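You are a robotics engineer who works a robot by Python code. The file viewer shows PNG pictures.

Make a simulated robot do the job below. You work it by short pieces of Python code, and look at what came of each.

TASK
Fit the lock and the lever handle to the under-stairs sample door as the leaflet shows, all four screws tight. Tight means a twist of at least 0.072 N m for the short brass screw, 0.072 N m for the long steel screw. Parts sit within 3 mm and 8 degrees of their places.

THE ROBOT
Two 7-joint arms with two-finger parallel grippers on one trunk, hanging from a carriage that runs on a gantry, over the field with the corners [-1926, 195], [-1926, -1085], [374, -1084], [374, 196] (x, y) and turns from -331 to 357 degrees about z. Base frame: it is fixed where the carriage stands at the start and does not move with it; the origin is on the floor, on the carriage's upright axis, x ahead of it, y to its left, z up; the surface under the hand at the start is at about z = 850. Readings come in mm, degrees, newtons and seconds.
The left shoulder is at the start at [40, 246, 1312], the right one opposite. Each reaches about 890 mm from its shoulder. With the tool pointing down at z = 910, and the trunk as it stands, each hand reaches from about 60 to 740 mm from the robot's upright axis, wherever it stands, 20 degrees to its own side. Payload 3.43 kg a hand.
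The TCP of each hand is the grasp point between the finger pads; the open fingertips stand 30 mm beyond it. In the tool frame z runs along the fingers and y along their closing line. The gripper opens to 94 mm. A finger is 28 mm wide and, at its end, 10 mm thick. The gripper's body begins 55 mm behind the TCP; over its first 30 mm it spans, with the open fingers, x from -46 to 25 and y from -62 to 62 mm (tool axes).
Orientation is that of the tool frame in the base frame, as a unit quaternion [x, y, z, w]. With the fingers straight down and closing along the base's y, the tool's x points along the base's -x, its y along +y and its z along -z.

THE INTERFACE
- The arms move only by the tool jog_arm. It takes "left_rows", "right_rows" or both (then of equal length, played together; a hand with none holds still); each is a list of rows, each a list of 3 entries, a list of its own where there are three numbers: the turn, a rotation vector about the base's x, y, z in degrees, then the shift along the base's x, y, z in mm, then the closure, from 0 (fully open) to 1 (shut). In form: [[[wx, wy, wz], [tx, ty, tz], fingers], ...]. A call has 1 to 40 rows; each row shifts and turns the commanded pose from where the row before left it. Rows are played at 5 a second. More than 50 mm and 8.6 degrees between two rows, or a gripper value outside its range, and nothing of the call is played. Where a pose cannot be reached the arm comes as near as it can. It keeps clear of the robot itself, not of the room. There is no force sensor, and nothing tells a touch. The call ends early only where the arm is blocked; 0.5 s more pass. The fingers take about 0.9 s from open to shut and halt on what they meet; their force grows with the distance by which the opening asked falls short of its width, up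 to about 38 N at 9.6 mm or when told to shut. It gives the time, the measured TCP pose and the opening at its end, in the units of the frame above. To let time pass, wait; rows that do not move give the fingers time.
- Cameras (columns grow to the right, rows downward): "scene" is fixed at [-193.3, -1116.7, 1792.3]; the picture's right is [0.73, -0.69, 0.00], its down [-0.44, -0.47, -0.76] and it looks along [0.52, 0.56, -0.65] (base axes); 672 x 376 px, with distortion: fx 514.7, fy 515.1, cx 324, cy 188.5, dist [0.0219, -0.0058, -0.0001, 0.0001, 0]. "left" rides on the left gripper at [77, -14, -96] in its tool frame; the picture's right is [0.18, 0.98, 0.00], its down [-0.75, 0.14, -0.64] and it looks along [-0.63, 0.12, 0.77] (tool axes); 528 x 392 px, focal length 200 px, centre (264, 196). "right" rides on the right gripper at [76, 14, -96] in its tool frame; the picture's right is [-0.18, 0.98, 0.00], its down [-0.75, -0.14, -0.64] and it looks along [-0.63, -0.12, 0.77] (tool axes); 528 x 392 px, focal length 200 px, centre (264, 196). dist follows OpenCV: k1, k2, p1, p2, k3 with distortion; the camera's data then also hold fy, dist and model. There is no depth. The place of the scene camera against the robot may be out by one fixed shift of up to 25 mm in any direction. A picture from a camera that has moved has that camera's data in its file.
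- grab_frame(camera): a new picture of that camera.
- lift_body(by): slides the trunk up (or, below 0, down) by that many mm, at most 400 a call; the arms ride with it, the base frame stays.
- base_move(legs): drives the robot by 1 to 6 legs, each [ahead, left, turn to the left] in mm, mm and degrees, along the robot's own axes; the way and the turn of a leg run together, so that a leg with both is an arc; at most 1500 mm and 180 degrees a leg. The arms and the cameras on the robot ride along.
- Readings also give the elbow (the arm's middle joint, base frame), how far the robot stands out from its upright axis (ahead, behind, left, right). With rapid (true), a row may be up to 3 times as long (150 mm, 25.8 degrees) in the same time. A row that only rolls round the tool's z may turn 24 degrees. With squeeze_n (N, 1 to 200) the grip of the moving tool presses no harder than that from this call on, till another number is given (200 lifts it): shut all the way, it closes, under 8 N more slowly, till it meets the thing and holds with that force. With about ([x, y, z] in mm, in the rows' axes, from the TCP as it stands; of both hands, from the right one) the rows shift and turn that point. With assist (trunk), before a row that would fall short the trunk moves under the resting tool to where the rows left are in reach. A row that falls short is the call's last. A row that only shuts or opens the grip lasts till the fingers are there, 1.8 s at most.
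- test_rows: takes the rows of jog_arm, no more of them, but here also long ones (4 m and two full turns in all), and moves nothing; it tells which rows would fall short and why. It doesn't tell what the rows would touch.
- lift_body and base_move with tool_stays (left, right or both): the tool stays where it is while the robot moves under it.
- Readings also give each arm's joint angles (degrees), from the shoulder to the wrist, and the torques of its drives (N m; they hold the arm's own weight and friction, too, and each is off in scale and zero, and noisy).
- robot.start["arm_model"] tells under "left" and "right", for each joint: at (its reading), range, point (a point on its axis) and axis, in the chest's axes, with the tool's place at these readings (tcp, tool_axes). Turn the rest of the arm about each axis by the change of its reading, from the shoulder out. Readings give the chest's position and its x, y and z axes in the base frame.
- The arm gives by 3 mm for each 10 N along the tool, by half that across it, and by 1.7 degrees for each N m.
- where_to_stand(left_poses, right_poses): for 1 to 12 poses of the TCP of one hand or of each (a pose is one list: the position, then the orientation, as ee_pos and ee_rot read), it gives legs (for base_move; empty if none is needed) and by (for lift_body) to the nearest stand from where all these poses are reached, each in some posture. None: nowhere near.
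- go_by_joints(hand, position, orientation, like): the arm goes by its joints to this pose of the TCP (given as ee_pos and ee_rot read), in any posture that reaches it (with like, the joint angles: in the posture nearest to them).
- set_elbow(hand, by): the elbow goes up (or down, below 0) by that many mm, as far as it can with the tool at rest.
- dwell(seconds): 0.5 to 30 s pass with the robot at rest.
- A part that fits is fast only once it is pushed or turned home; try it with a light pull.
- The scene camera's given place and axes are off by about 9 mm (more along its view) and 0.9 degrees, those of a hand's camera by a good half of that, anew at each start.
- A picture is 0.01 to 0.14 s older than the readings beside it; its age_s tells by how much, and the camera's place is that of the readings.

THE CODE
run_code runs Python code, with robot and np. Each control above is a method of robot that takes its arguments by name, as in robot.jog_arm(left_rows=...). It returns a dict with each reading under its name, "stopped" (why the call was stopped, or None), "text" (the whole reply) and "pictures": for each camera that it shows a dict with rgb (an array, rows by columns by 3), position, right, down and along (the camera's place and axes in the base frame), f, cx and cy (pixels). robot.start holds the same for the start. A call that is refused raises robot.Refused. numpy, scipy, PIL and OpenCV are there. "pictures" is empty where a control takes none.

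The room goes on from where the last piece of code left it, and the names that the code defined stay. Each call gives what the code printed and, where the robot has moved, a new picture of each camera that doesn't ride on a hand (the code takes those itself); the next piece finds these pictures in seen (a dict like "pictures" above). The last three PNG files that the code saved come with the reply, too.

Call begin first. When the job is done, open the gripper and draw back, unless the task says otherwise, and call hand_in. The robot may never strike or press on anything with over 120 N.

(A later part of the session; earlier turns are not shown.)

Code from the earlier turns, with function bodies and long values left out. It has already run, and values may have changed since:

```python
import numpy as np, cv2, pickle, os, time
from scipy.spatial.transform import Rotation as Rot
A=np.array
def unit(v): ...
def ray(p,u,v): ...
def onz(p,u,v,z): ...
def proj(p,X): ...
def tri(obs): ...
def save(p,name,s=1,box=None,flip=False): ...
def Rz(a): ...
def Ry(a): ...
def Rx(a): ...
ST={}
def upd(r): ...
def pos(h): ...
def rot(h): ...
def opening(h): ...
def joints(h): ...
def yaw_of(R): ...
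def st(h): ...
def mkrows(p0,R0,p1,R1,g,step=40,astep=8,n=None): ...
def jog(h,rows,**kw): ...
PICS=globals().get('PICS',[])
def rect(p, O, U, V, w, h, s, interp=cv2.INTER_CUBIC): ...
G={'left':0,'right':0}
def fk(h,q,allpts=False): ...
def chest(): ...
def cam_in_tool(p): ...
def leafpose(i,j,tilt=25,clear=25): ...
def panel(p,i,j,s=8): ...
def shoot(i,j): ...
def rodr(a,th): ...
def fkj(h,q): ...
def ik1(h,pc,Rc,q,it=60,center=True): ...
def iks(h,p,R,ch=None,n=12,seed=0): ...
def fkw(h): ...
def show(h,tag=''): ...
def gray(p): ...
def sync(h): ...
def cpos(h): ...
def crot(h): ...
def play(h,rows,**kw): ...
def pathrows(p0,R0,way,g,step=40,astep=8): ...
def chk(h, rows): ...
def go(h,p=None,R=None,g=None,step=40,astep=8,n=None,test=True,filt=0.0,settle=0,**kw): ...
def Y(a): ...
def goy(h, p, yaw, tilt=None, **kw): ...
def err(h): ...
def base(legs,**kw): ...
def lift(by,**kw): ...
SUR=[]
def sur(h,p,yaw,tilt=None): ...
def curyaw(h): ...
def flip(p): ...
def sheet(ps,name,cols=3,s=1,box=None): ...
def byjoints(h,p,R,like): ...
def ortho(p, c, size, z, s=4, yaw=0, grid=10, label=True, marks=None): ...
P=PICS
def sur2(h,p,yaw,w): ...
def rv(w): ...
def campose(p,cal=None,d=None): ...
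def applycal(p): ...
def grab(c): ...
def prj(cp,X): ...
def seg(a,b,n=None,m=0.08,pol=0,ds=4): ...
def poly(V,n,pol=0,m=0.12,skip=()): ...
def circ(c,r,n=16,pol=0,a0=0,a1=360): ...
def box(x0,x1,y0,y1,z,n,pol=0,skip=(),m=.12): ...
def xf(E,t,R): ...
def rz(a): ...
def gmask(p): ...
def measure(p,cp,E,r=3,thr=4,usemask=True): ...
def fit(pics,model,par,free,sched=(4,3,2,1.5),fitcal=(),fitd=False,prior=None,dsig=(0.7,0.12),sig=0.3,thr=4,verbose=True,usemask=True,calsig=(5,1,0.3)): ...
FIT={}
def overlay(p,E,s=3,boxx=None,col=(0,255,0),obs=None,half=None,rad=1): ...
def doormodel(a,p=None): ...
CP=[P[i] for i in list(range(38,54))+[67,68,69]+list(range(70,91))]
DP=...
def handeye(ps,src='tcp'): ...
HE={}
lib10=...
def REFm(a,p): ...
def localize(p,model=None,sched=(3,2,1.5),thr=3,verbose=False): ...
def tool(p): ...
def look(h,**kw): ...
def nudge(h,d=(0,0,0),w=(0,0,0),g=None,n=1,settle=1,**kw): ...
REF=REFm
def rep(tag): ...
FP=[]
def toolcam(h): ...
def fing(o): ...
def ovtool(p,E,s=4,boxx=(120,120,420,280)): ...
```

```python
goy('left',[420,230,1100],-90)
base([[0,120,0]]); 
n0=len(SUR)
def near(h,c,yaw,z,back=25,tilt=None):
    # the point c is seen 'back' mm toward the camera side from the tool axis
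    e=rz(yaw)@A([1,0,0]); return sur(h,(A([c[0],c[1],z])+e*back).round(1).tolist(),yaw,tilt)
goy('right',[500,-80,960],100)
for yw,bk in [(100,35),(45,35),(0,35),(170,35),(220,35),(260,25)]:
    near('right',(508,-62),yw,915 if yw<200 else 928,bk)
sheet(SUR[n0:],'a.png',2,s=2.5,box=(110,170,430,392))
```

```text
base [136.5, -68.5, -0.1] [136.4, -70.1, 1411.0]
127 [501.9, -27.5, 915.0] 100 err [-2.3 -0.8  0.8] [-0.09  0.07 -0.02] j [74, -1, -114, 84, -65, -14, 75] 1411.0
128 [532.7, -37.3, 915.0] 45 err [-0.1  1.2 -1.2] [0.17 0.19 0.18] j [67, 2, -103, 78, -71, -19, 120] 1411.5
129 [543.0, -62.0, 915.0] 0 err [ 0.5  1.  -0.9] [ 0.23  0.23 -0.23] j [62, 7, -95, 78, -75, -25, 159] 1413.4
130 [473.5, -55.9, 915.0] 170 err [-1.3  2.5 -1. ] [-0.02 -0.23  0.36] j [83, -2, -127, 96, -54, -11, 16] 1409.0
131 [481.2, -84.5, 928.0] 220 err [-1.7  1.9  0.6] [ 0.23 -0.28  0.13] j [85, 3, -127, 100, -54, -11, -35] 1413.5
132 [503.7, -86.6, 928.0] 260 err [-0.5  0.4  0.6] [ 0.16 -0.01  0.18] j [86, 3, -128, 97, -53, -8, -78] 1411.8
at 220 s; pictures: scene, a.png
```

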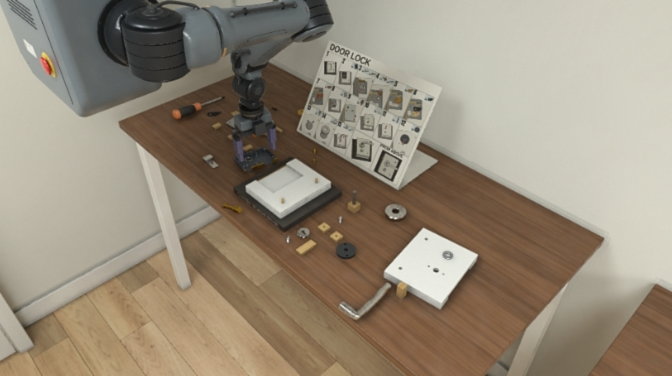

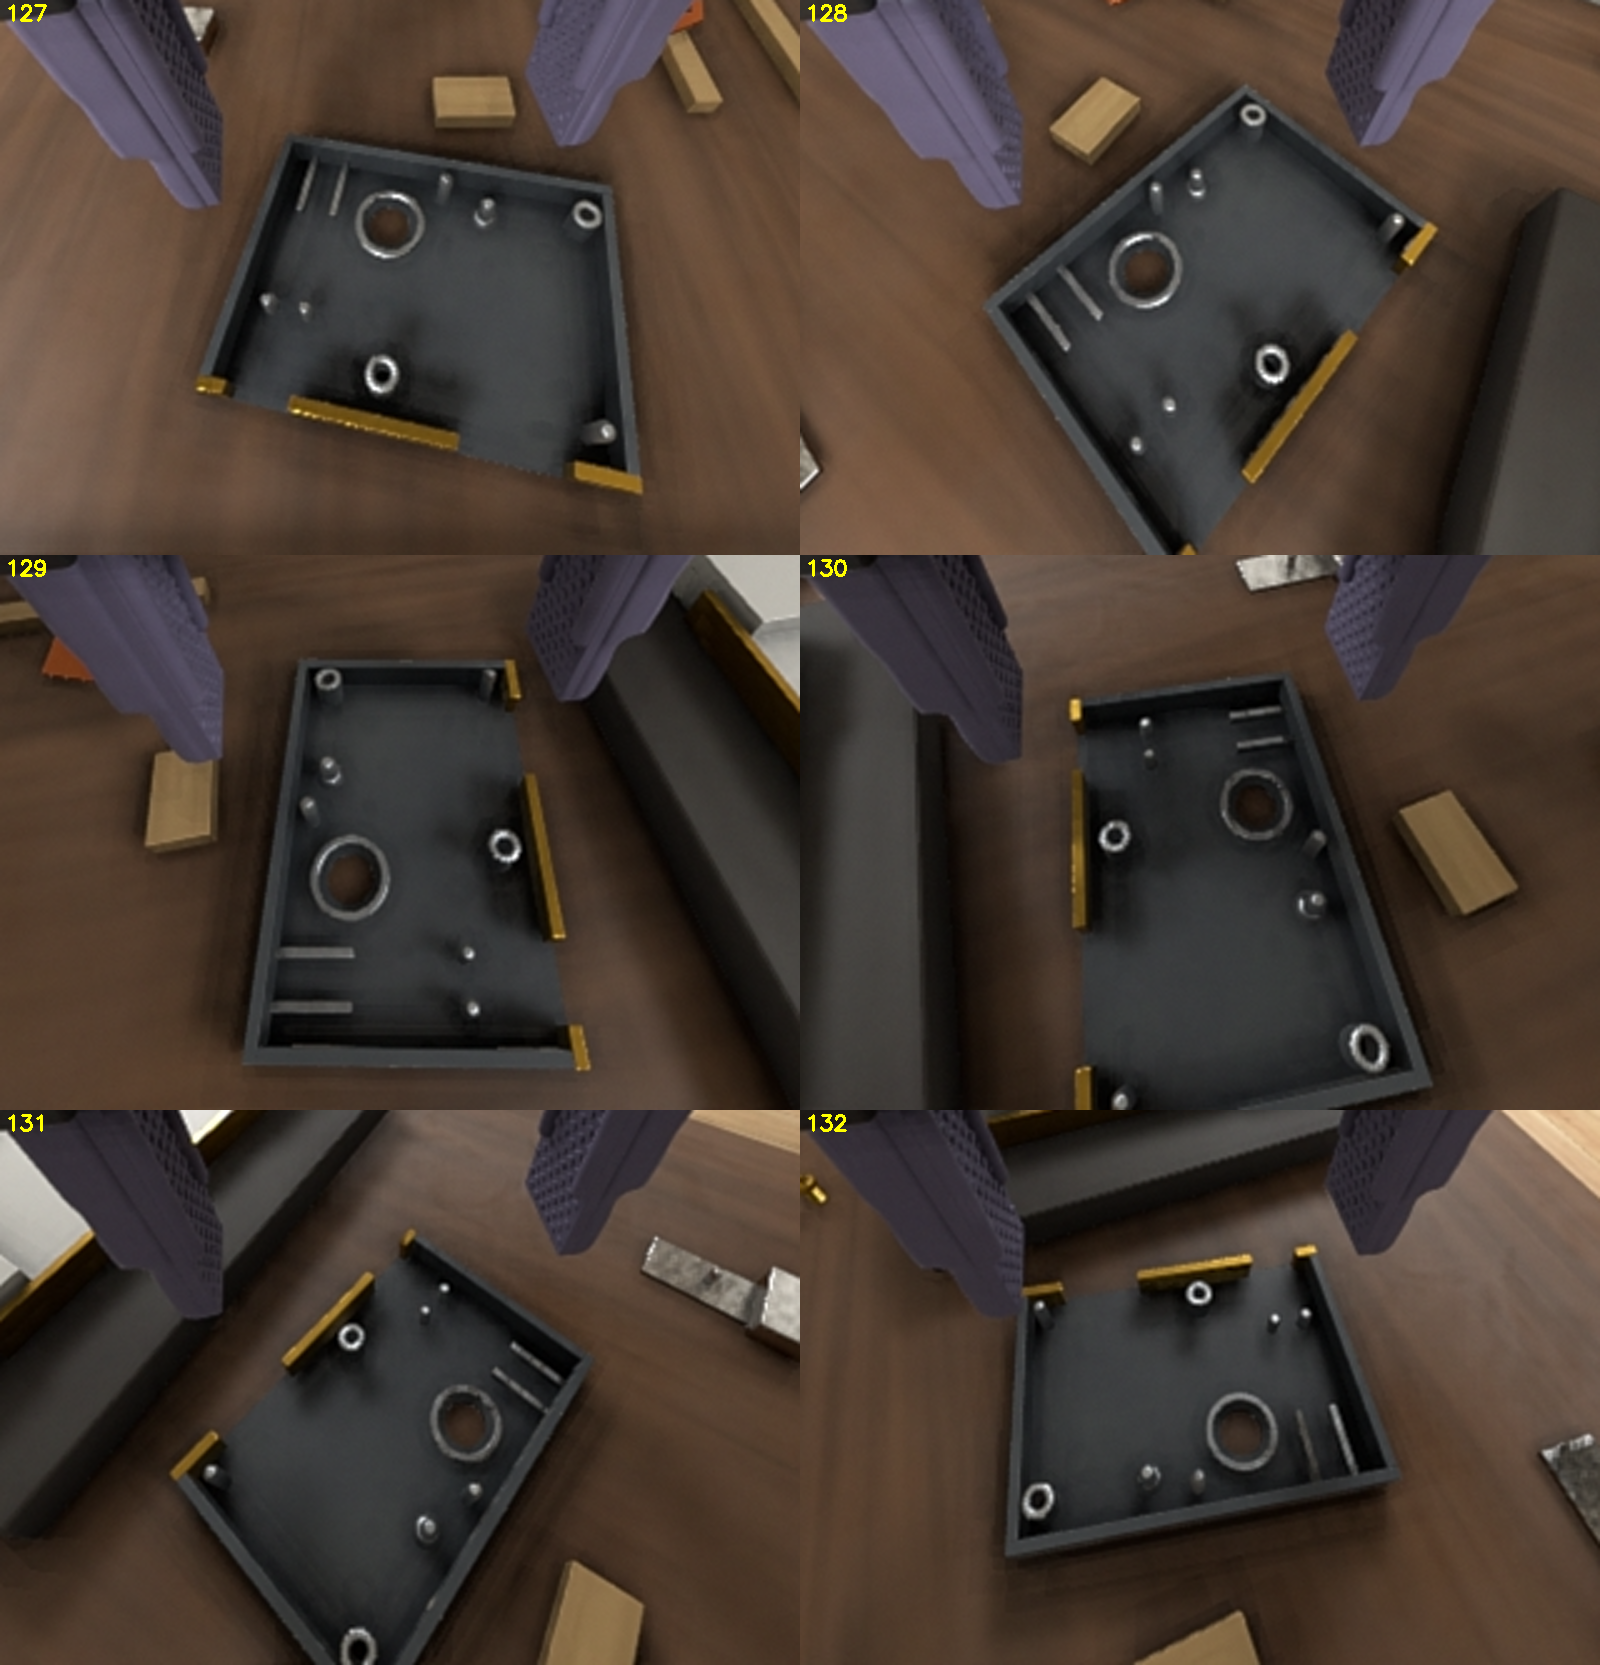

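```python
def bright(im,g=0.65): return (255*(np.asarray(im)/255.)**g).astype(np.uint8)
sheet([bright(ortho(P[i],(508,-72),(110,130),865,5)) for i in (127,129,130,128,131,132)],'a.png',3)
```

```text
at 220 s; pictures: a.png
```

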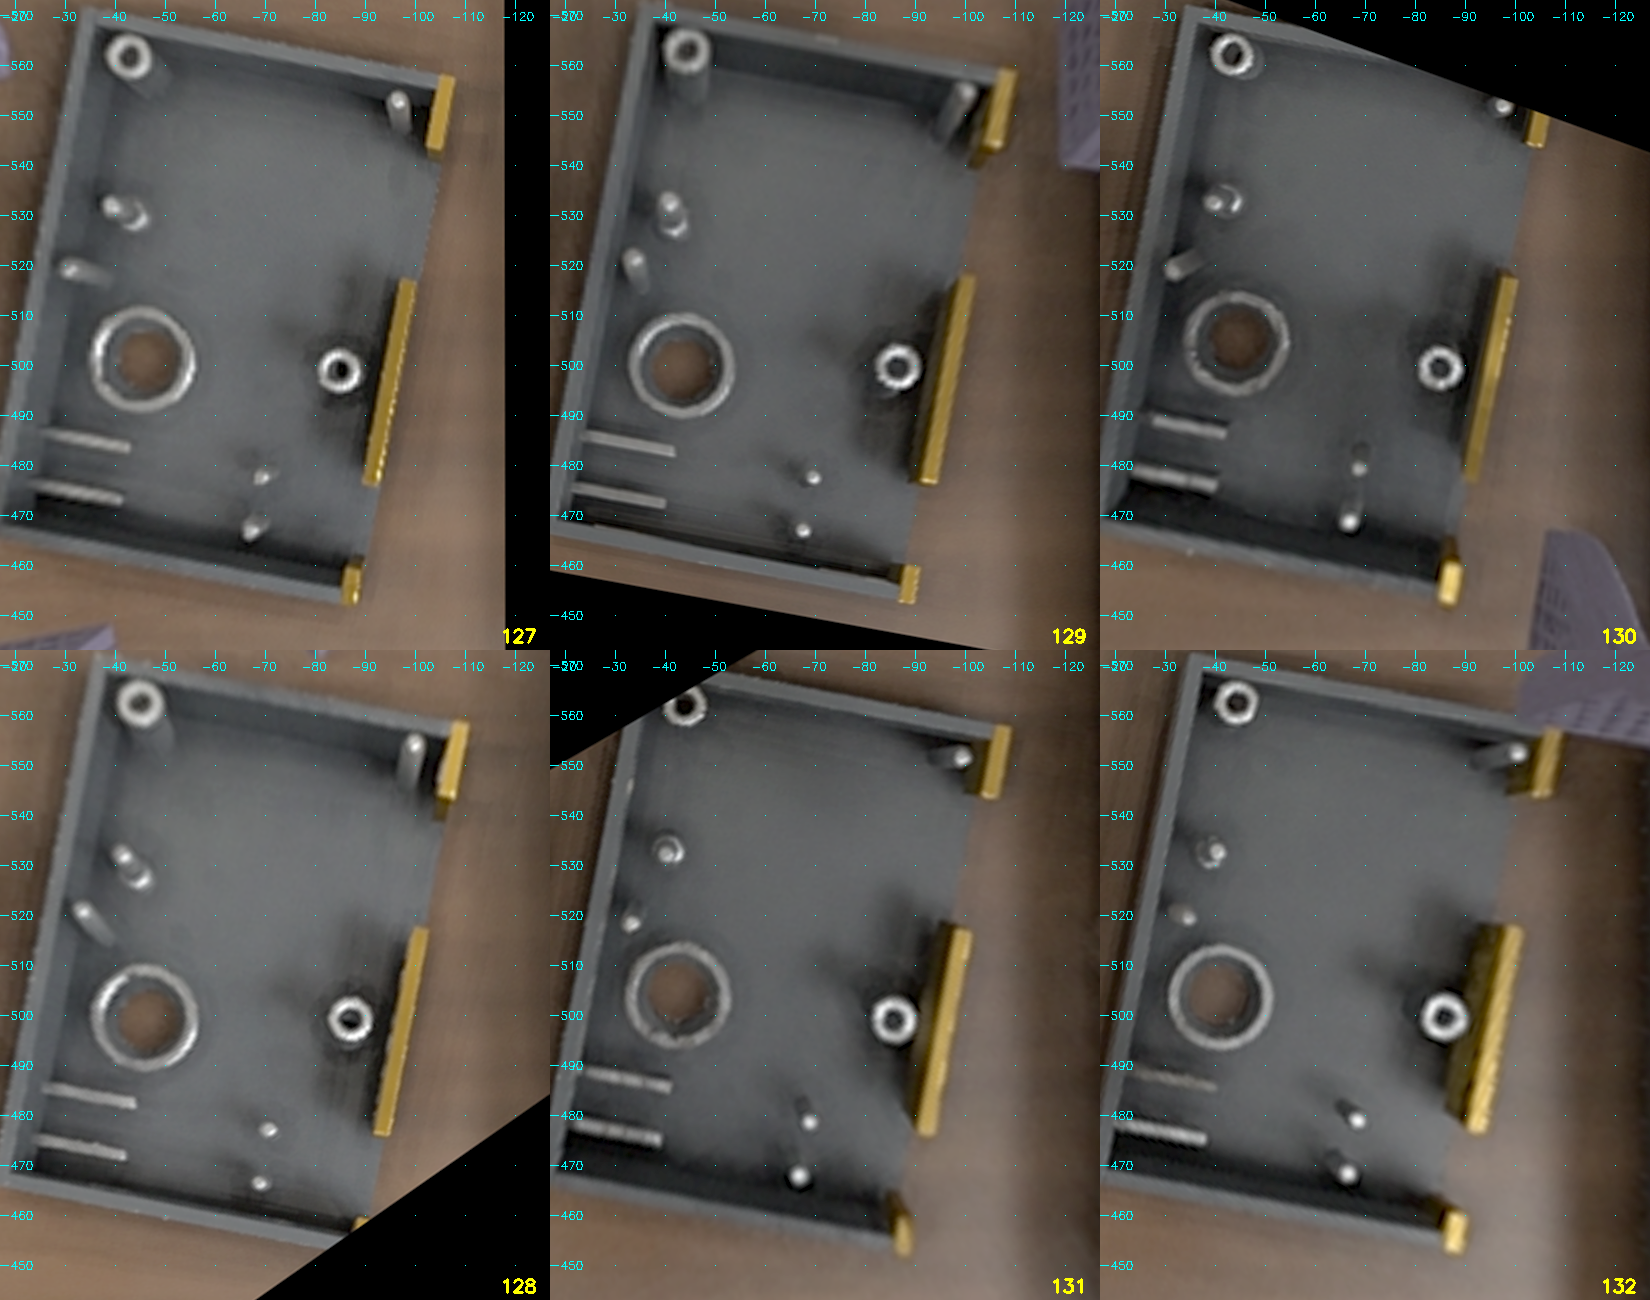

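```python
lib11=r'''
def pose_of(a,pre=''):
    return A([a[pre+'x'],a[pre+'y'],a[pre+'z']]), rv([a.get(pre+'rx',0),a.get(pre+'ry',0),0])@rz(a[pre+'th'])
def caseE(a,inner=True):
    # origin: middle of the front face, at the top of the walls
    L=a['L']/2;W=a['W'];t=a['t']
    E=[poly([[L,-3,0],[L,-W,0],[-L,-W,0],[-L,-3,0]],[10,14,10,1],skip=(3,)),
       poly([[L-t,-4,0],[L-t,-W+t,0],[-L+t,-W+t,0],[-L+t,-4,0]],[10,14,10,1],skip=(3,)),
       box(a['f1'],a['f2'],-a['ft'],0,0,[8,1,8,1],m=.2),box(-L,a['f0'],-a['ft'],0,0,[3,1,3,1],m=.3),box(a['f3'],L,-a['ft'],0,0,[2,1,2,1],m=.3)]
    for b in('b1','b2'):
        c=[a[b+'u'],a[b+'v'],a['bz']]; E+=[circ(c,a['bR'],12,pol=1),circ(c,a['br'],8,pol=-1)]
    if inner:
        c=[a['ru'],a['rv'],a['rz']]; E+=[circ(c,a['rR'],20,pol=1),circ(c,a['rr'],20,pol=-1)]
        for k in('s1','s2'): E.append(box(a[k]-a['st']/2,a[k]+a['st']/2,-W+t+1,a['sv'],a['sz'],[1,4,1,4],pol=1,skip=(0,),m=.3))
    return np.vstack(E)
def casemodel(a,p=None): return xf(caseE(a),*pose_of(a))
def bright(im,g=0.65): return (255*(np.asarray(im)/255.)**g).astype(np.uint8)
'''
open('lib11.py','w').write(lib11); exec(lib11)
CS=dict(x=505.5,y=-99,z=865.5,th=169.85,L=107.5,W=75,t=3,ft=3,f0=-39,f1=-12,f2=30,f3=46,b1u=8.3,b1v=-12.2,b2u=-45.8,b2v=-64.6,bz=0,bR=4.5,br=2,ru=13.1,rv=-53.5,rz=-7,rR=11,rr=9,s1=32.3,s2=42.5,st=1.8,sv=-56,sz=-7)
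cp=[P[i] for i in range(127,133)]
CS=fit(cp,casemodel,CS,['x','y','z','th','rz','sz'],sched=(3,2),fitd=True,dsig=(0.55,0.06))
fr=[k for k in CS]
CS=fit(cp,casemodel,CS,fr,sched=(2,1.5,1.2,1.2),fitd=True,dsig=(0.55,0.06),prior={k:2 for k in fr})
sheet([bright(overlay(p,casemodel(CS),3.5,half=(105,85))) for p in cp[:4]],'a.png',2)
```

```text
n 1131 med|r| 0.39 x=504.95(0.24) y=-98.71(0.23) z=865.92(0.23) th=169.24(0.04) rz=-8.61(0.14) sz=-6.47(0.17)
n 1130 med|r| 0.12 x=504.87(0.24) y=-98.92(0.28) z=866.12(0.69) th=169.13(0.03) L=107.05(0.46) W=75.50(0.33) t=3.08(0.03) ft=3.21(0.04) f0=-38.85(0.19) f1=-12.24(0.10) f2=29.36(0.15) f3=46.15(0.22) b1u=8.12(0.05) b1v=-11.79(0.06) b2u=-45.52(0.20) b2v=-64.43(0.28) bz=-0.08(0.09) bR=4.06(0.03) br=2.31(0.03) ru=13.91(0.07) rv=-54.51(0.24) rz=-9.43(0.10) rR=10.99(0.05) rr=8.85(0.04) s1=32.19(0.14) s2=43.17(0.19) st=2.17(0.05) sv=-56.22(0.32) sz=-6.95(0.14)
at 220 s; pictures: a.png
```

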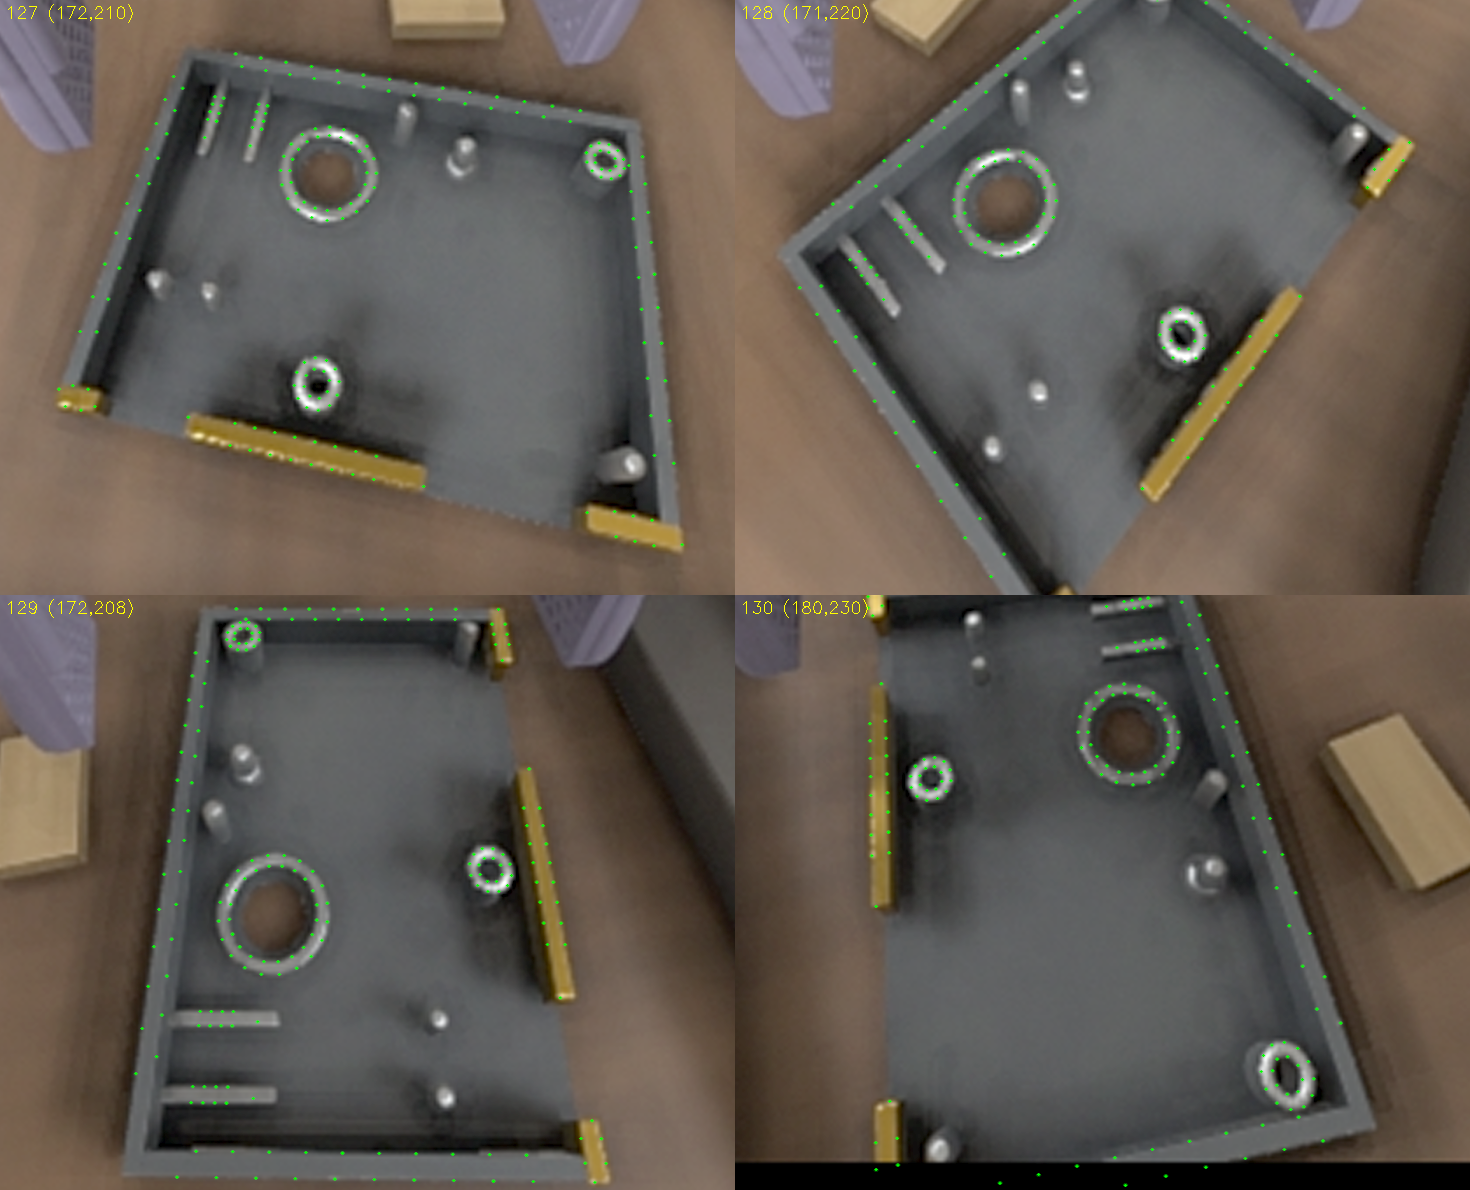

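```python
def px(X,Y_,s,box,off=(0,0)): return ((X-off[0]+.5)/s-.5+box[0],(Y_-off[1]+.5)/s-.5+box[1])
def tocase(X,a=None):
    t,R=pose_of(a or CS); return R.T@(X-t)
meta=[(127,(172,210),(0,0)),(128,(171,220),(735,0)),(129,(172,208),(0,595)),(130,(180,230),(735,595))]
for n,l in dict(pivot=[(466,146),(1076,70),(242,753),(1213,867)],cp1=[(407,111),(1020,89),(213,809),(1215,779)],cp2=[(630,464),(1357,133),(468,630),(939,1148)],la=[(209,291),(1039,391),(439,1019),(979,663)],lb=[(157,280),(993,446),(445,1098),(973,620)],pivbase=[(461,166),(1076,92),(247,771),(1205,874)]).items():
    X,e=tri([(P[i],)+px(*q,3.5,b,o) for (i,b,o),q in zip(meta,l)]); print(n,tocase(X),e)
save(np.vstack([np.hstack([bright(overlay(P[80],doormodel(DP),3,(100,170,420,392)),.8),bright(overlay(P[129],doormodel(DP),3,(300,170,528,392)),.8)]),np.hstack([bright(overlay(P[48],doormodel(DP),3,(130,170,450,392)),.8),bright(overlay(P[74],doormodel(DP),3,(230,170,458,392)),.8)])]),'a.png')
```

```text
pivot [-15.64 -62.33  -0.75] [0.21, 0.25, 0.12, 0.06]
cp1 [ -1.89 -66.35   3.54] [0.16, 0.34, 0.39, 0.24]
cp2 [-45.25  -9.81   3.29] [0.12, 0.4, 0.27, 0.26]
la [ 32.28 -23.82  -3.58] [0.2, 0.24, 0.31, 0.25]
lb [ 43.26 -23.75  -3.82] [0.06, 0.3, 0.38, 0.09]
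pivbase [-15.55 -62.23 -10.85] [0.84, 0.75, 0.28, 1.22]
at 220 s; pictures: a.png
```

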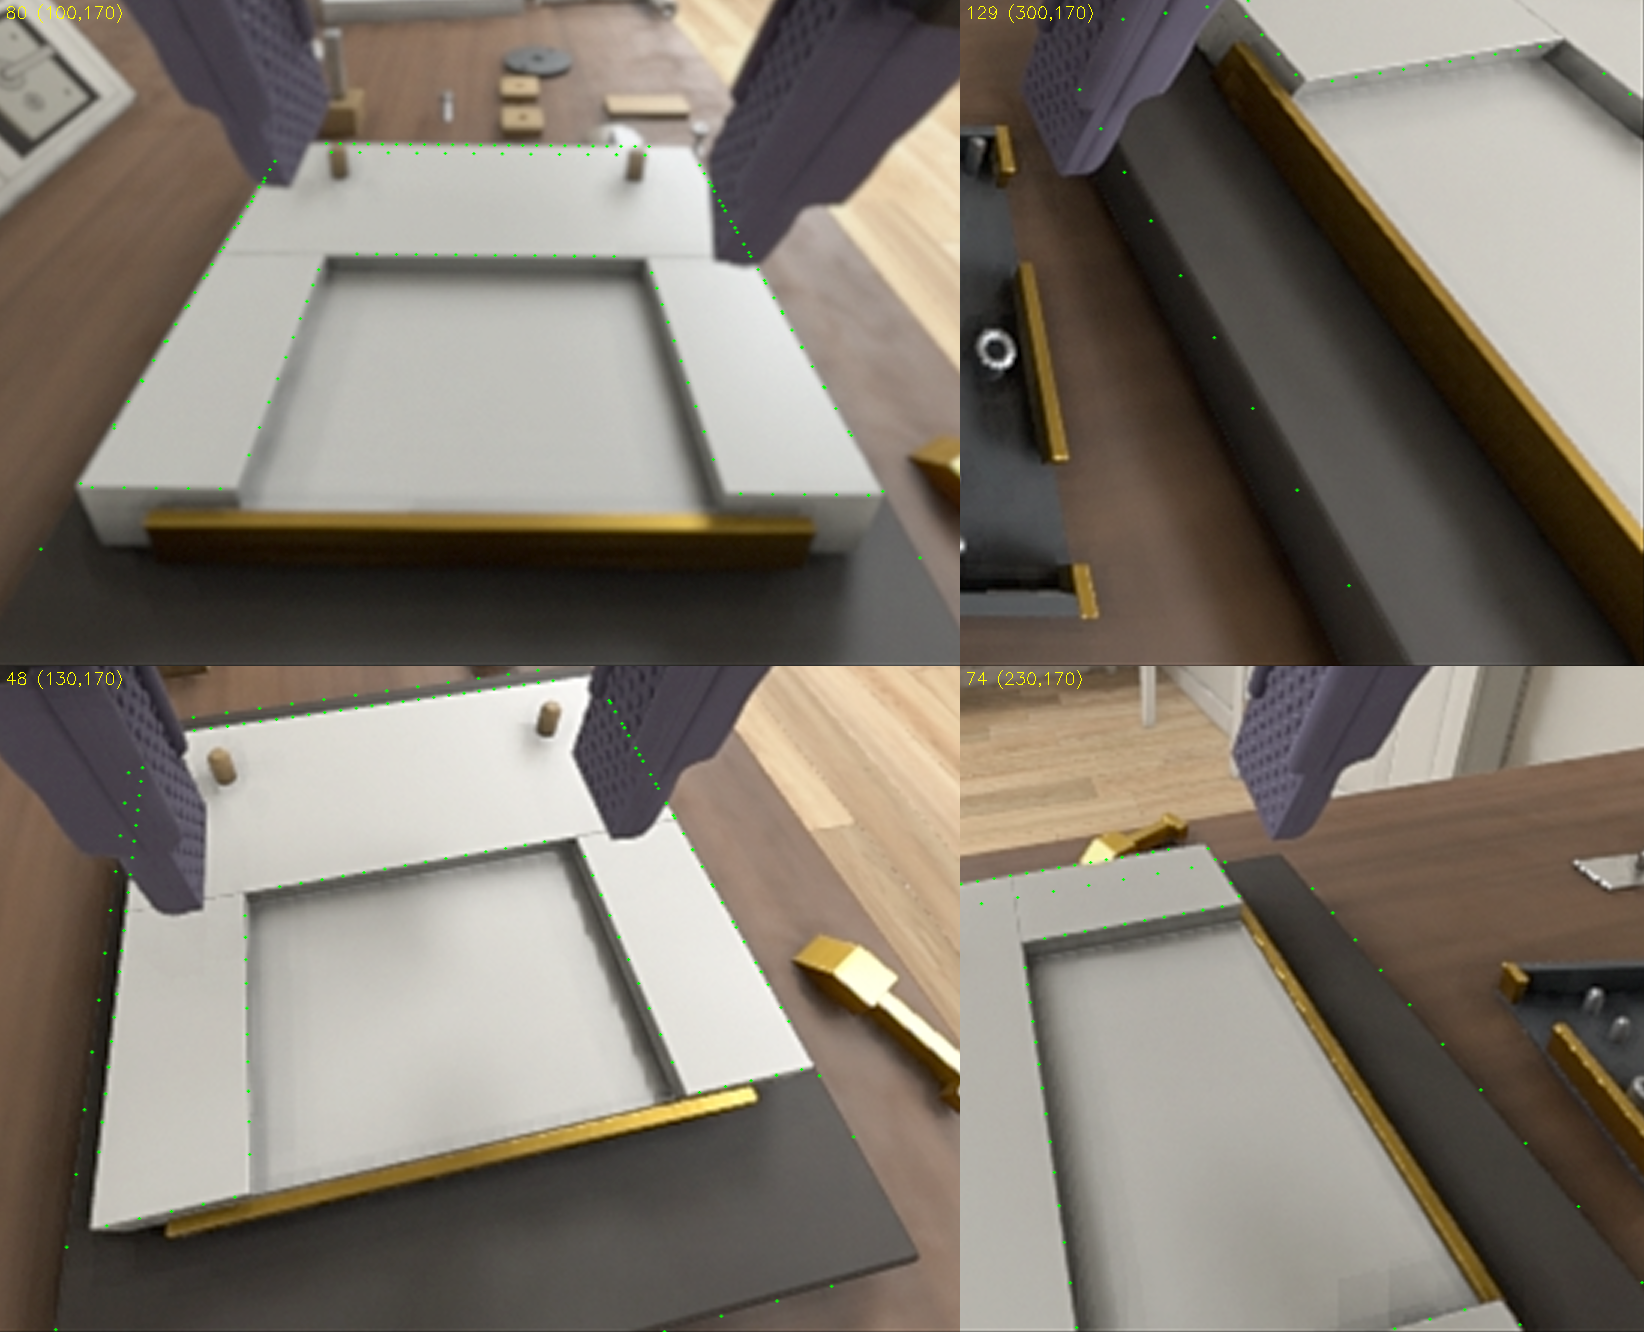

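```python
lib12=r'''
def doorE(a,p=None,pocket=True):
    L,W,pl,pw=a['L']/2,a['W'],a['pl']/2,a['pw']
    V=[[-L,-W,0],[L,-W,0],[L,0,0],[pl,0,0],[pl,-pw,0],[-pl,-pw,0],[-pl,0,0],[-L,0,0]]
    E=[poly(V,[24,20,6,10,14,10,6,20],pol=1,m=0.1,skip=() if pocket else (3,4,5))]
    if a.get('fore',0):
        E.append(seg([a['fl'],a['fv'],a['fz']],[-a['fl'],a['fv'],a['fz']],14,pol=1))
        if pocket: E.append(seg([-pl,a['fv0'],a['fz']],[pl,a['fv0'],a['fz']],12))
    return np.vstack(E)
def doormodel(a,p=None,pocket=True): return xf(doorE(a,p,pocket),*pose_of(a))
def sub(a,pre): return {k[len(pre):]:v for k,v in a.items() if k.startswith(pre)}
def pref(a,pre): return {pre+k:v for k,v in a.items()}
def seenby(p,X,maxd=330):
    t=A(p['position']); return np.linalg.norm(A(X)-t)<maxd
'''
open('lib12.py','w').write(lib12); exec(lib12)
DP.update(fore=1,fl=74,fv=3,fv0=0,fz=-7)
CP2=CP+cp
def joint(a,p):
    E=[doormodel(sub(a,'D_'))]
    if p['id'] in (38,39,40,45,46,67,68,69,75,84,85,90,88,74) or p['id']>=127: E.append(casemodel(sub(a,'C_')))
    return np.vstack(E)
J={**pref(DP,'D_'),**pref(CS,'C_')}
fr=['D_'+k for k in('x','y','z','th','L','W','pl','pw','fv','fv0','fz')]+['C_'+k for k in('x','y','z','th','L','W')]
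J=fit(CP2,joint,J,fr,sched=(2.5,1.5,1.2),fitcal=['right','left'],fitd=True,thr=5,dsig=(0.55,0.06),calsig=(5,1,0.02))
DP=sub(J,'D_'); CS=sub(J,'C_')
for h in('right','left'):
    ps=[p for p in CP2 if p['cam']==h]
    print(h,'d std',A([p['d'] for p in ps]).std(0))
    o=handeye(ps); print(o[0],o[2],o[3]); HE[h]=o[:2]
sheet([bright(overlay(P[i],joint(J,P[i]),2.5,(100,170,420,392)),.8) for i in (80,129,48,74)],'a.png',2)
```

```text
n 7158 med|r| 0.14 D_x=484.83(0.09) D_y=-176.66(0.09) D_z=892.61(0.36) D_th=0.15(0.04) D_L=179.09(0.08) D_W=147.30(0.07) D_pl=108.21(0.05) D_pw=76.16(0.04) D_fv=4.04(0.02) D_fv0=-0.36(0.02) D_fz=-7.08(0.04) C_x=504.60(0.11) C_y=-99.92(0.10) C_z=864.75(0.37) C_th=169.14(0.04) C_L=107.14(0.03) C_W=75.53(0.02)
right [ 0.48  0.16  0.13 -0.5  -0.49 -0.09  0.  ] [0.12 0.26 0.29 0.02 0.03 0.03 0.02]
left [-3.72 -1.29  4.92  0.3   0.33 -0.1   0.01] [0.17 0.29 0.3  0.03 0.03 0.03 0.02]
right d std [0.51 0.84 0.57 0.06 0.03 0.04]
[ 76.82  13.52 -96.21] [0.75 0.97 0.56] [0.1  0.09 0.08]
left d std [0.67 0.8  0.42 0.06 0.03 0.05]
[ 73.7  -10.19 -93.43] [0.79 0.79 0.45] [0.1  0.09 0.1 ]
at 220 s; pictures: a.png
```

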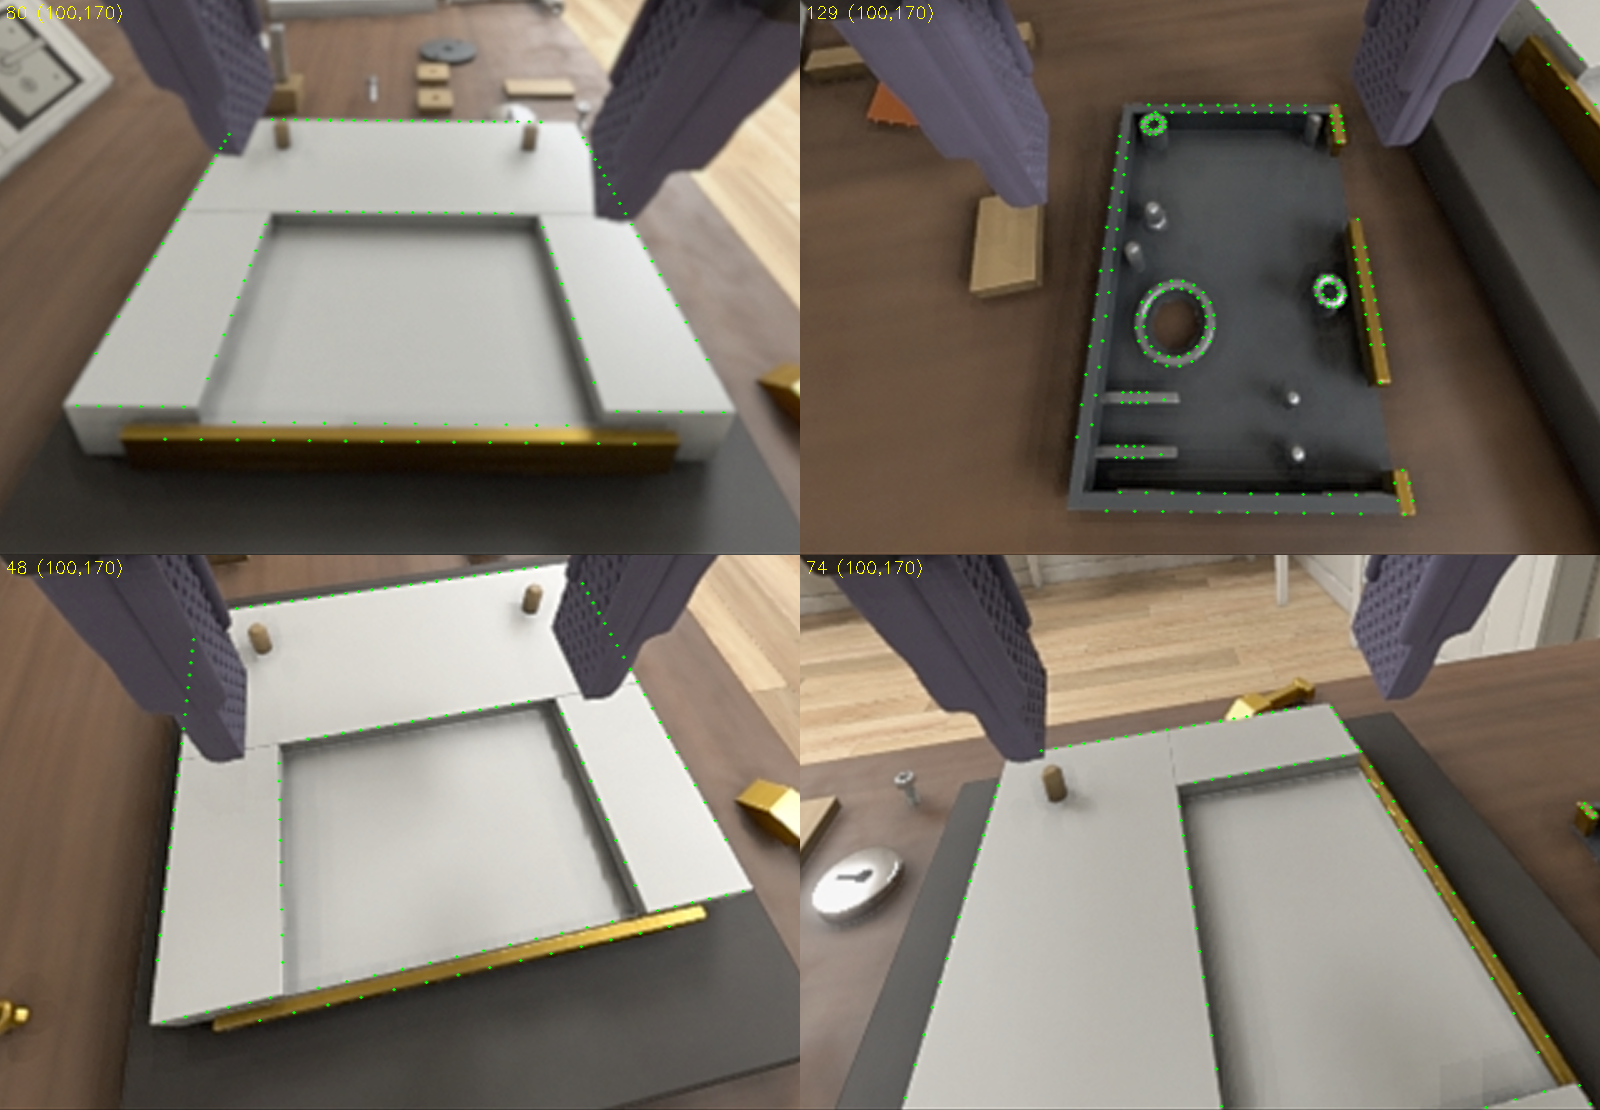

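```python
fr=['D_'+k for k in('x','y','z','th','L','W','pl','pw','fv','fv0','fz')]+['C_'+k for k in CS if k!='sv']
J=fit(CP2,joint,J,fr,sched=(1.5,1.2),fitcal=['right','left'],fitd=True,thr=5,dsig=(0.55,0.06),calsig=(5,1,0.02))
DP=sub(J,'D_'); CS=sub(J,'C_')
for h in('right','left'):
    ps=[p for p in CP2 if p['cam']==h]
    print(h,'d std',A([p['d'] for p in ps]).std(0))
    o=handeye(ps); print(o[0],o[2],o[3]); HE[h]=o[:2]
for p in CP2: print(p['id'],p['d'],end=' | ')
```

```text
n 7165 med|r| 0.14 D_x=484.75(0.09) D_y=-176.49(0.09) D_z=892.03(0.37) D_th=0.14(0.04) D_L=180.35(0.15) D_W=148.33(0.12) D_pl=108.99(0.09) D_pw=76.69(0.06) D_fv=4.08(0.02) D_fv0=-0.37(0.02) D_fz=-7.13(0.04) C_x=504.62(0.11) C_y=-99.28(0.12) C_z=863.80(0.38) C_th=169.10(0.04) C_L=108.24(0.09) C_W=76.41(0.07) C_t=3.25(0.02) C_ft=3.45(0.03) C_f0=-39.18(0.07) C_f1=-12.47(0.06) C_f2=29.64(0.07) C_f3=46.57(0.08) C_b1u=8.16(0.03) C_b1v=-12.05(0.03) C_b2u=-45.93(0.05) C_b2v=-65.19(0.07) C_bz=-0.07(0.04) C_bR=4.21(0.01) C_br=2.13(0.02) C_ru=14.08(0.02) C_rv=-55.15(0.05) C_rz=-9.42(0.04) C_rR=11.20(0.02) C_rr=8.80(0.02) C_s1=32.56(0.04) C_s2=43.66(0.05) C_st=2.38(0.04) C_sz=-7.13(0.08)
right [ 0.47  0.1  -0.65 -0.49 -0.49 -0.08  0.  ] [0.12 0.26 0.3  0.02 0.03 0.03 0.02]
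left [-3.74 -1.26  3.93  0.29  0.34 -0.08  0.01] [0.17 0.29 0.32 0.03 0.03 0.03 0.02]
right d std [0.46 0.59 0.59 0.05 0.03 0.04]
[ 77.26  13.62 -96.85] [0.64 0.85 0.56] [0.09 0.09 0.08]
left d std [0.61 0.35 0.45 0.06 0.04 0.04]
[ 74.34 -10.29 -94.17] [0.75 0.8  0.47] [0.1  0.09 0.09]
38 [ 0.41  0.42 -0.6  -0.12 -0.02 -0.02] | 39 [-0.15 -0.34 -0.48  0.05 -0.05  0.02] | 40 [-0.49  0.86 -0.07 -0.06 -0.05 -0.01] | 41 [-0.52 -0.72  0.48 -0.1  -0.03  0.02] | 42 [-0.88 -0.17  0.24 -0.07  0.05  0.01] | 43 [ 0.06  0.27  0.47 -0.01  0.03 -0.03] | 44 [-0.59 -0.31  0.47 -0.08  0.06  0.01] | 45 [ 0.18 -0.92  0.09 -0.04  0.05  0.03] | 46 [-0.27  0.58  0.58 -0.1   0.06  0.07] | 47 [-1.21  0.77  0.4  -0.    0.03 -0.03] | 48 [-0.09  0.31  0.62 -0.07  0.02 -0.01] | 49 [ 0.19 -0.3  -0.09 -0.01 -0.01  0.02] | 50 [-0.57 -0.02 -0.06  0.03  0.   -0.  ] | 51 [ 0.46 -0.44 -0.21 -0.02 -0.01 -0.04] | 52 [-0.93 -0.44 -0.08 -0.01  0.09 -0.03] | 53 [-0.97  0.1  -0.09 -0.    0.04  0.04] | 67 [ 0.56 -0.59  0.67  0.07  0.04  0.07] | 68 [-0.1  -0.74 -0.5  -0.    0.01 -0.02] | 69 [ 0.64 -0.52  0.31 -0.02 -0.01 -0.05] | 70 [-0.02  0.95  0.18  0.01  0.02 -0.  ] | 71 [-0.63  0.26  1.05 -0.03  0.03  0.03] | 72 [ 0.17  0.11  0.73 -0.02  0.   -0.03] | 73 [ 0.91  0.66 -0.31  0.03 -0.03  0.03] | 74 [-0.3   1.    1.31 -0.04 -0.01 -0.02] | 75 [-0.23 -0.02 -0.42  0.09  0.03 -0.04] | 76 [-0.43  0.2   0.79 -0.03 -0.01  0.03] | 77 [ 0.14  1.27 -0.47  0.01  0.03  0.05] | 78 [-0.1  -0.55 -0.84 -0.07  0.01 -0.02] | 79 [ 0.14 -0.37 -0.08 -0.01 -0.03 -0.04] | 80 [ 0.7   0.55 -0.36 -0.04  0.07  0.02] | 81 [-0.   -0.27 -0.63 -0.    0.01 -0.02] | 82 [-0.06 -0.37 -0.47  0.03  0.04 -0.04] | 83 [ 0.52  0.23  0.14 -0.02 -0.03  0.03] | 84 [ 0.38 -0.27  0.45  0.1   0.05  0.04] | 85 [ 1.28 -0.3   0.99  0.05  0.04  0.01] | 86 [ 1.34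 -0.6   0.11 -0.02 -0.04 -0.03] | 87 [-0.34  0.28 -0.18  0.08 -0.03 -0.05] | 88 [-0.76 -0.45 -0.34  0.17  0.01  0.03] | 89 [ 1.16 -0.36  0.08  0.08 -0.02  0.03] | 90 [ 1.24 -0.39 -0.4   0.06 -0.03  0.05] | 127 [ 0.16 -1.03 -0.52 -0.02 -0.01 -0.09] | 128 [ 0.13  0.89 -1.37  0.12  0.03  0.04] | 129 [-0.49  0.75 -0.98 -0.06  0.06 -0.03] | 130 [-0.15 -0.52 -0.01 -0.07  0.03  0.04] | 131 [ 0.05  0.13 -0.46  0.   -0.01 -0.02] | 132 [-0.53  0.42 -0.17  0.04  0.03  0.06] |
at 220 s; pictures: none, as the robot has not moved
```

```python
for p in PICS: applycal(p)
def fingers_at(c,yaw,o,z):
    R=Y(yaw).as_matrix(); out=[]
    for s in(1,-1):
        q=A([[-14,s*o/2,0],[14,s*o/2,0],[14,s*(o/2+10),0],[-14,s*(o/2+10),0],[-14,s*o/2,0]])@R.T+A([c[0],c[1],z]); out.append(q)
    return out
t,R=pose_of(CS); cc=t+R@A([2,-38.2,0]); print(cc)
sheet([bright(ortho(P[i],(515,-50),(150,130),858,4,marks=fingers_at(cc,169.1,84,858))) for i in (127,128,129,130)],'a.png',2)
```

```text
[509.88 -61.39 863.8 ]
at 220 s; pictures: a.png
```

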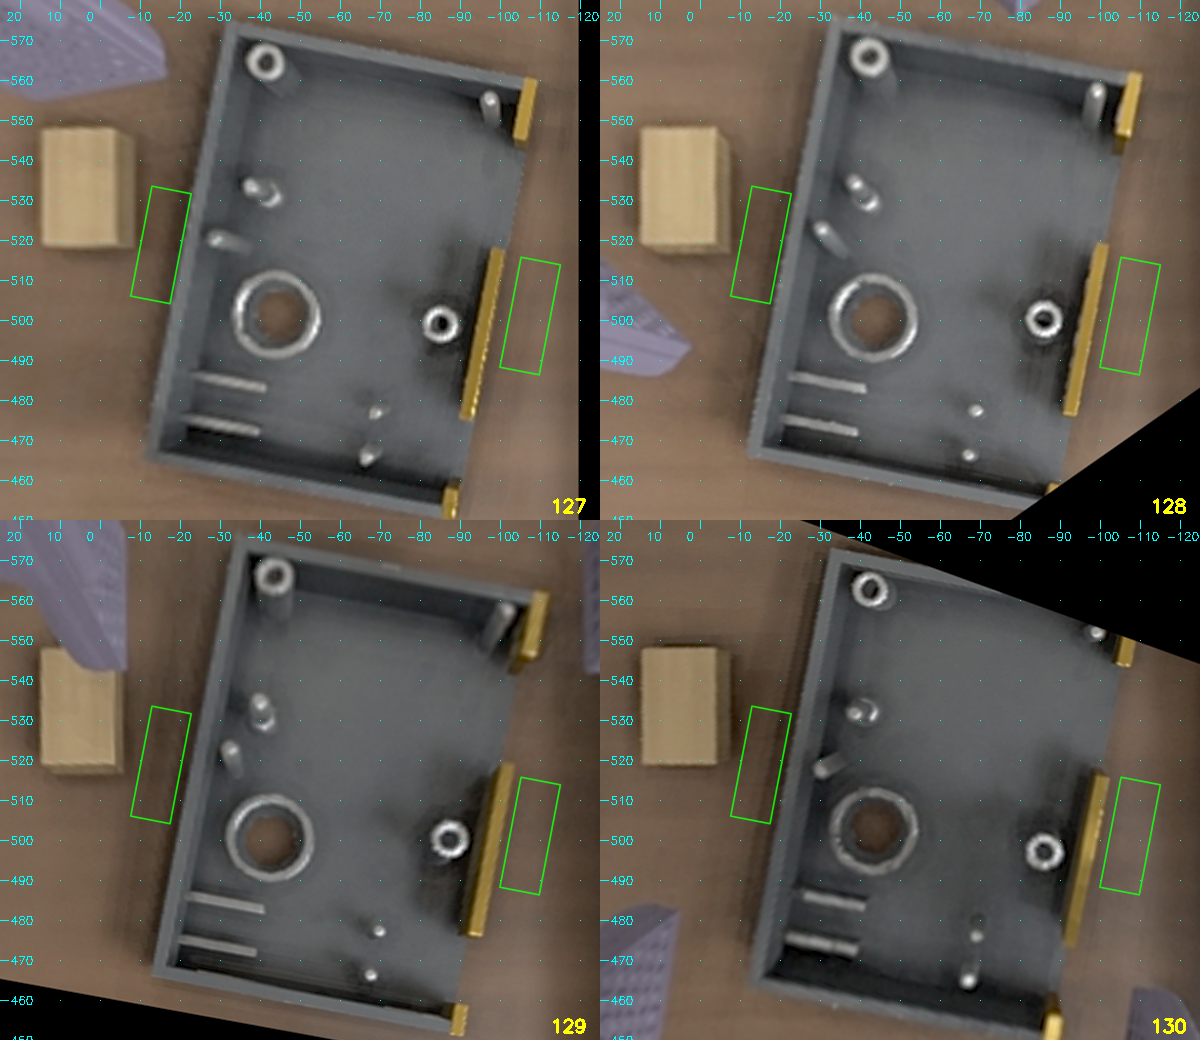

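```python
lib13=r'''
def gof(mm): return float(np.clip(1-mm/94.1,0,1))
def perr(t,R,tp,tR): return A(tp)-t, np.degrees((tR*Rot.from_matrix(R).inv()).as_rotvec())
def servo(h,tp,tR,model=None,tol=(0.5,0.5,0.5),atol=0.3,it=8,gain=0.8,verbose=True,meas=None):
    for k in range(it):
        if meas is None:
            p=look(h,model=model); t,R=tool(p); e,w=perr(t,R,tp,tR)
        else: p,e,w=meas()
        ok=(np.abs(e)<=tol).all() and np.abs(w).max()<=atol
        if verbose and (ok or k==it-1 or verbose>1): print('servo',k,'e',e,'w',w,p.get('loc'),'id',p['id'])
        if ok or k==it-1: return p,e,w
        if np.abs(e).max()>12 or np.abs(w).max()>6: raise RuntimeError('servo error too big %s %s'%(e,w))
        g_=1.0 if np.abs(e).max()>2 else gain
        nudge(h,e*g_,w*g_)
'''
open('lib13.py','w').write(lib13); exec(lib13)
cm=lambda a,p: casemodel(CS)
goy('right',[cc[0],cc[1],925],169.1,g=gof(84),settle=2)
go('right',[cc[0],cc[1],903],settle=1)
p,e,w=servo('right',[cc[0],cc[1],903],Y(169.1),cm,tol=(0.8,0.8,0.8))
nudge('right',[0,0,-13],n=2)
p,e,w=servo('right',[cc[0],cc[1],888.0],Y(169.1),cm,tol=(0.8,0.6,0.4),verbose=2)
save(bright(overlay(p,casemodel(CS),3,(100,130,440,392))),'a.png'); print(opening('right'))
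```

```text
servo 1 e [-0.23 -0.3   0.39] w [ 0.23 -0.06  0.26] (196, 0.18, [0.14, 0.18, 0.14]) id 134
servo 0 e [-0.07 -0.06 -1.7 ] w [ 0.38 -0.16  0.3 ] (195, 0.16, [0.12, 0.16, 0.13]) id 135
servo 1 e [-0.11 -0.3  -0.43] w [0.01 0.13 0.23] (196, 0.19, [0.12, 0.16, 0.12]) id 136
servo 2 e [-0.76 -1.   -0.3 ] w [-0.03  0.12 -0.33] (196, 0.2, [0.12, 0.16, 0.12]) id 137
servo 3 e [ 0.06 -0.19 -0.4 ] w [-0.    0.17 -0.27] (195, 0.18, [0.12, 0.16, 0.13]) id 138
83.5
at 226 s; pictures: scene, a.png
```

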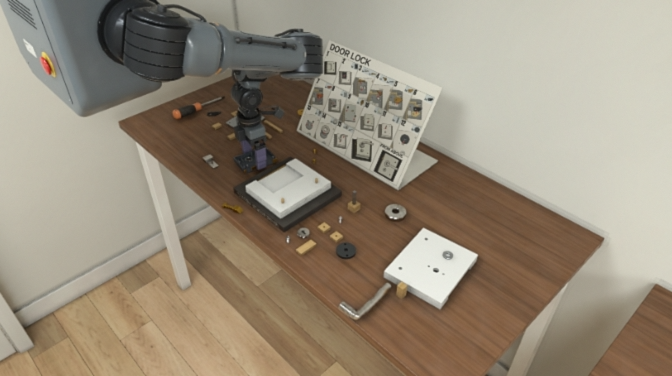

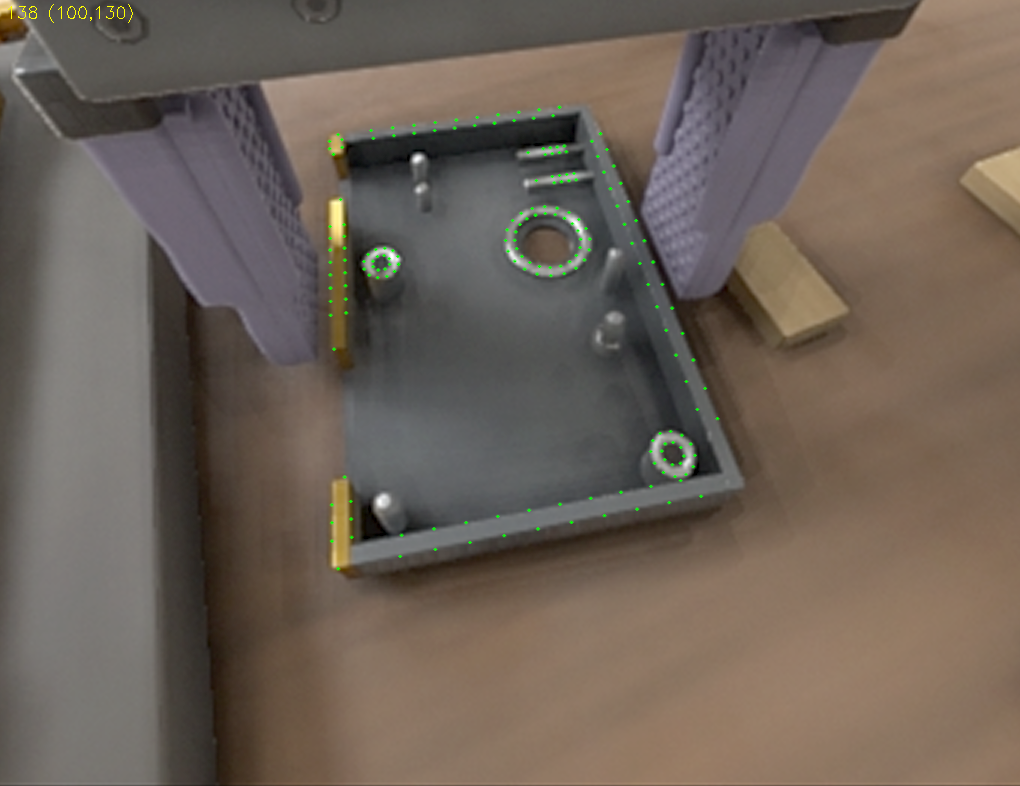

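```python
lib14=r'''
def relpose(p,a):
    t,R=tool(p); to,Ro=pose_of(a); return R.T@(to-t), R.T@Ro
def setpose(a,t,R):
    a=dict(a); a['x'],a['y'],a['z']=t; z=R[:,2]
    ax=np.cross([0,0,1],z); s=np.linalg.norm(ax); w=ax/s*np.degrees(np.arctan2(s,z[2])) if s>1e-9 else np.zeros(3)
    a['rx'],a['ry']=w[:2]; M=rv(w).T@R; a['th']=np.degrees(np.arctan2(M[1,0],M[0,0])); return a
def held(p,a,H):
    t,R=tool(p); return setpose(a,t+R@H[0],R@H[1])
def pp(a,keys=('x','y','z','th','rx','ry')): return ' '.join('%s=%.2f'%(k,a.get(k,0)) for k in keys)
def toolfor(H,t,R):
    Rt=R@H[1].T; return A(t)-Rt@H[0], Rot.from_matrix(Rt)
SIX=['x','y','z','th','rx','ry']
'''
open('lib14.py','w').write(lib14); exec(lib14)
CS.update(rx=0,ry=0)
H0=relpose(p,CS); print(H0[0])
nudge('right',g=1,settle=2); print(opening('right'))
nudge('right',[0,0,25],n=3); print(opening('right'))
p=grab('right'); a=fit([p],casemodel,held(p,CS,H0),SIX,sched=(3,2,1.2)); Hc=relpose(p,a); print(Hc[0],Hc[1])
save(bright(overlay(p,casemodel(a),3,(100,130,440,392))),'a.png')
```

```text
[ 1.84 38.4  24.58]
75.5
75.5
n 184 med|r| 0.21 x=505.04(0.05) y=-100.65(0.04) z=888.08(0.13) th=169.20(0.05) rx=0.13(0.13) ry=-0.01(0.09)
[ 2.17 37.99 23.56] [[-1.  0.  0.]
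 [ 0.  1.  0.]
 [-0.  0. -1.]]
at 228 s; pictures: scene, a.png
```

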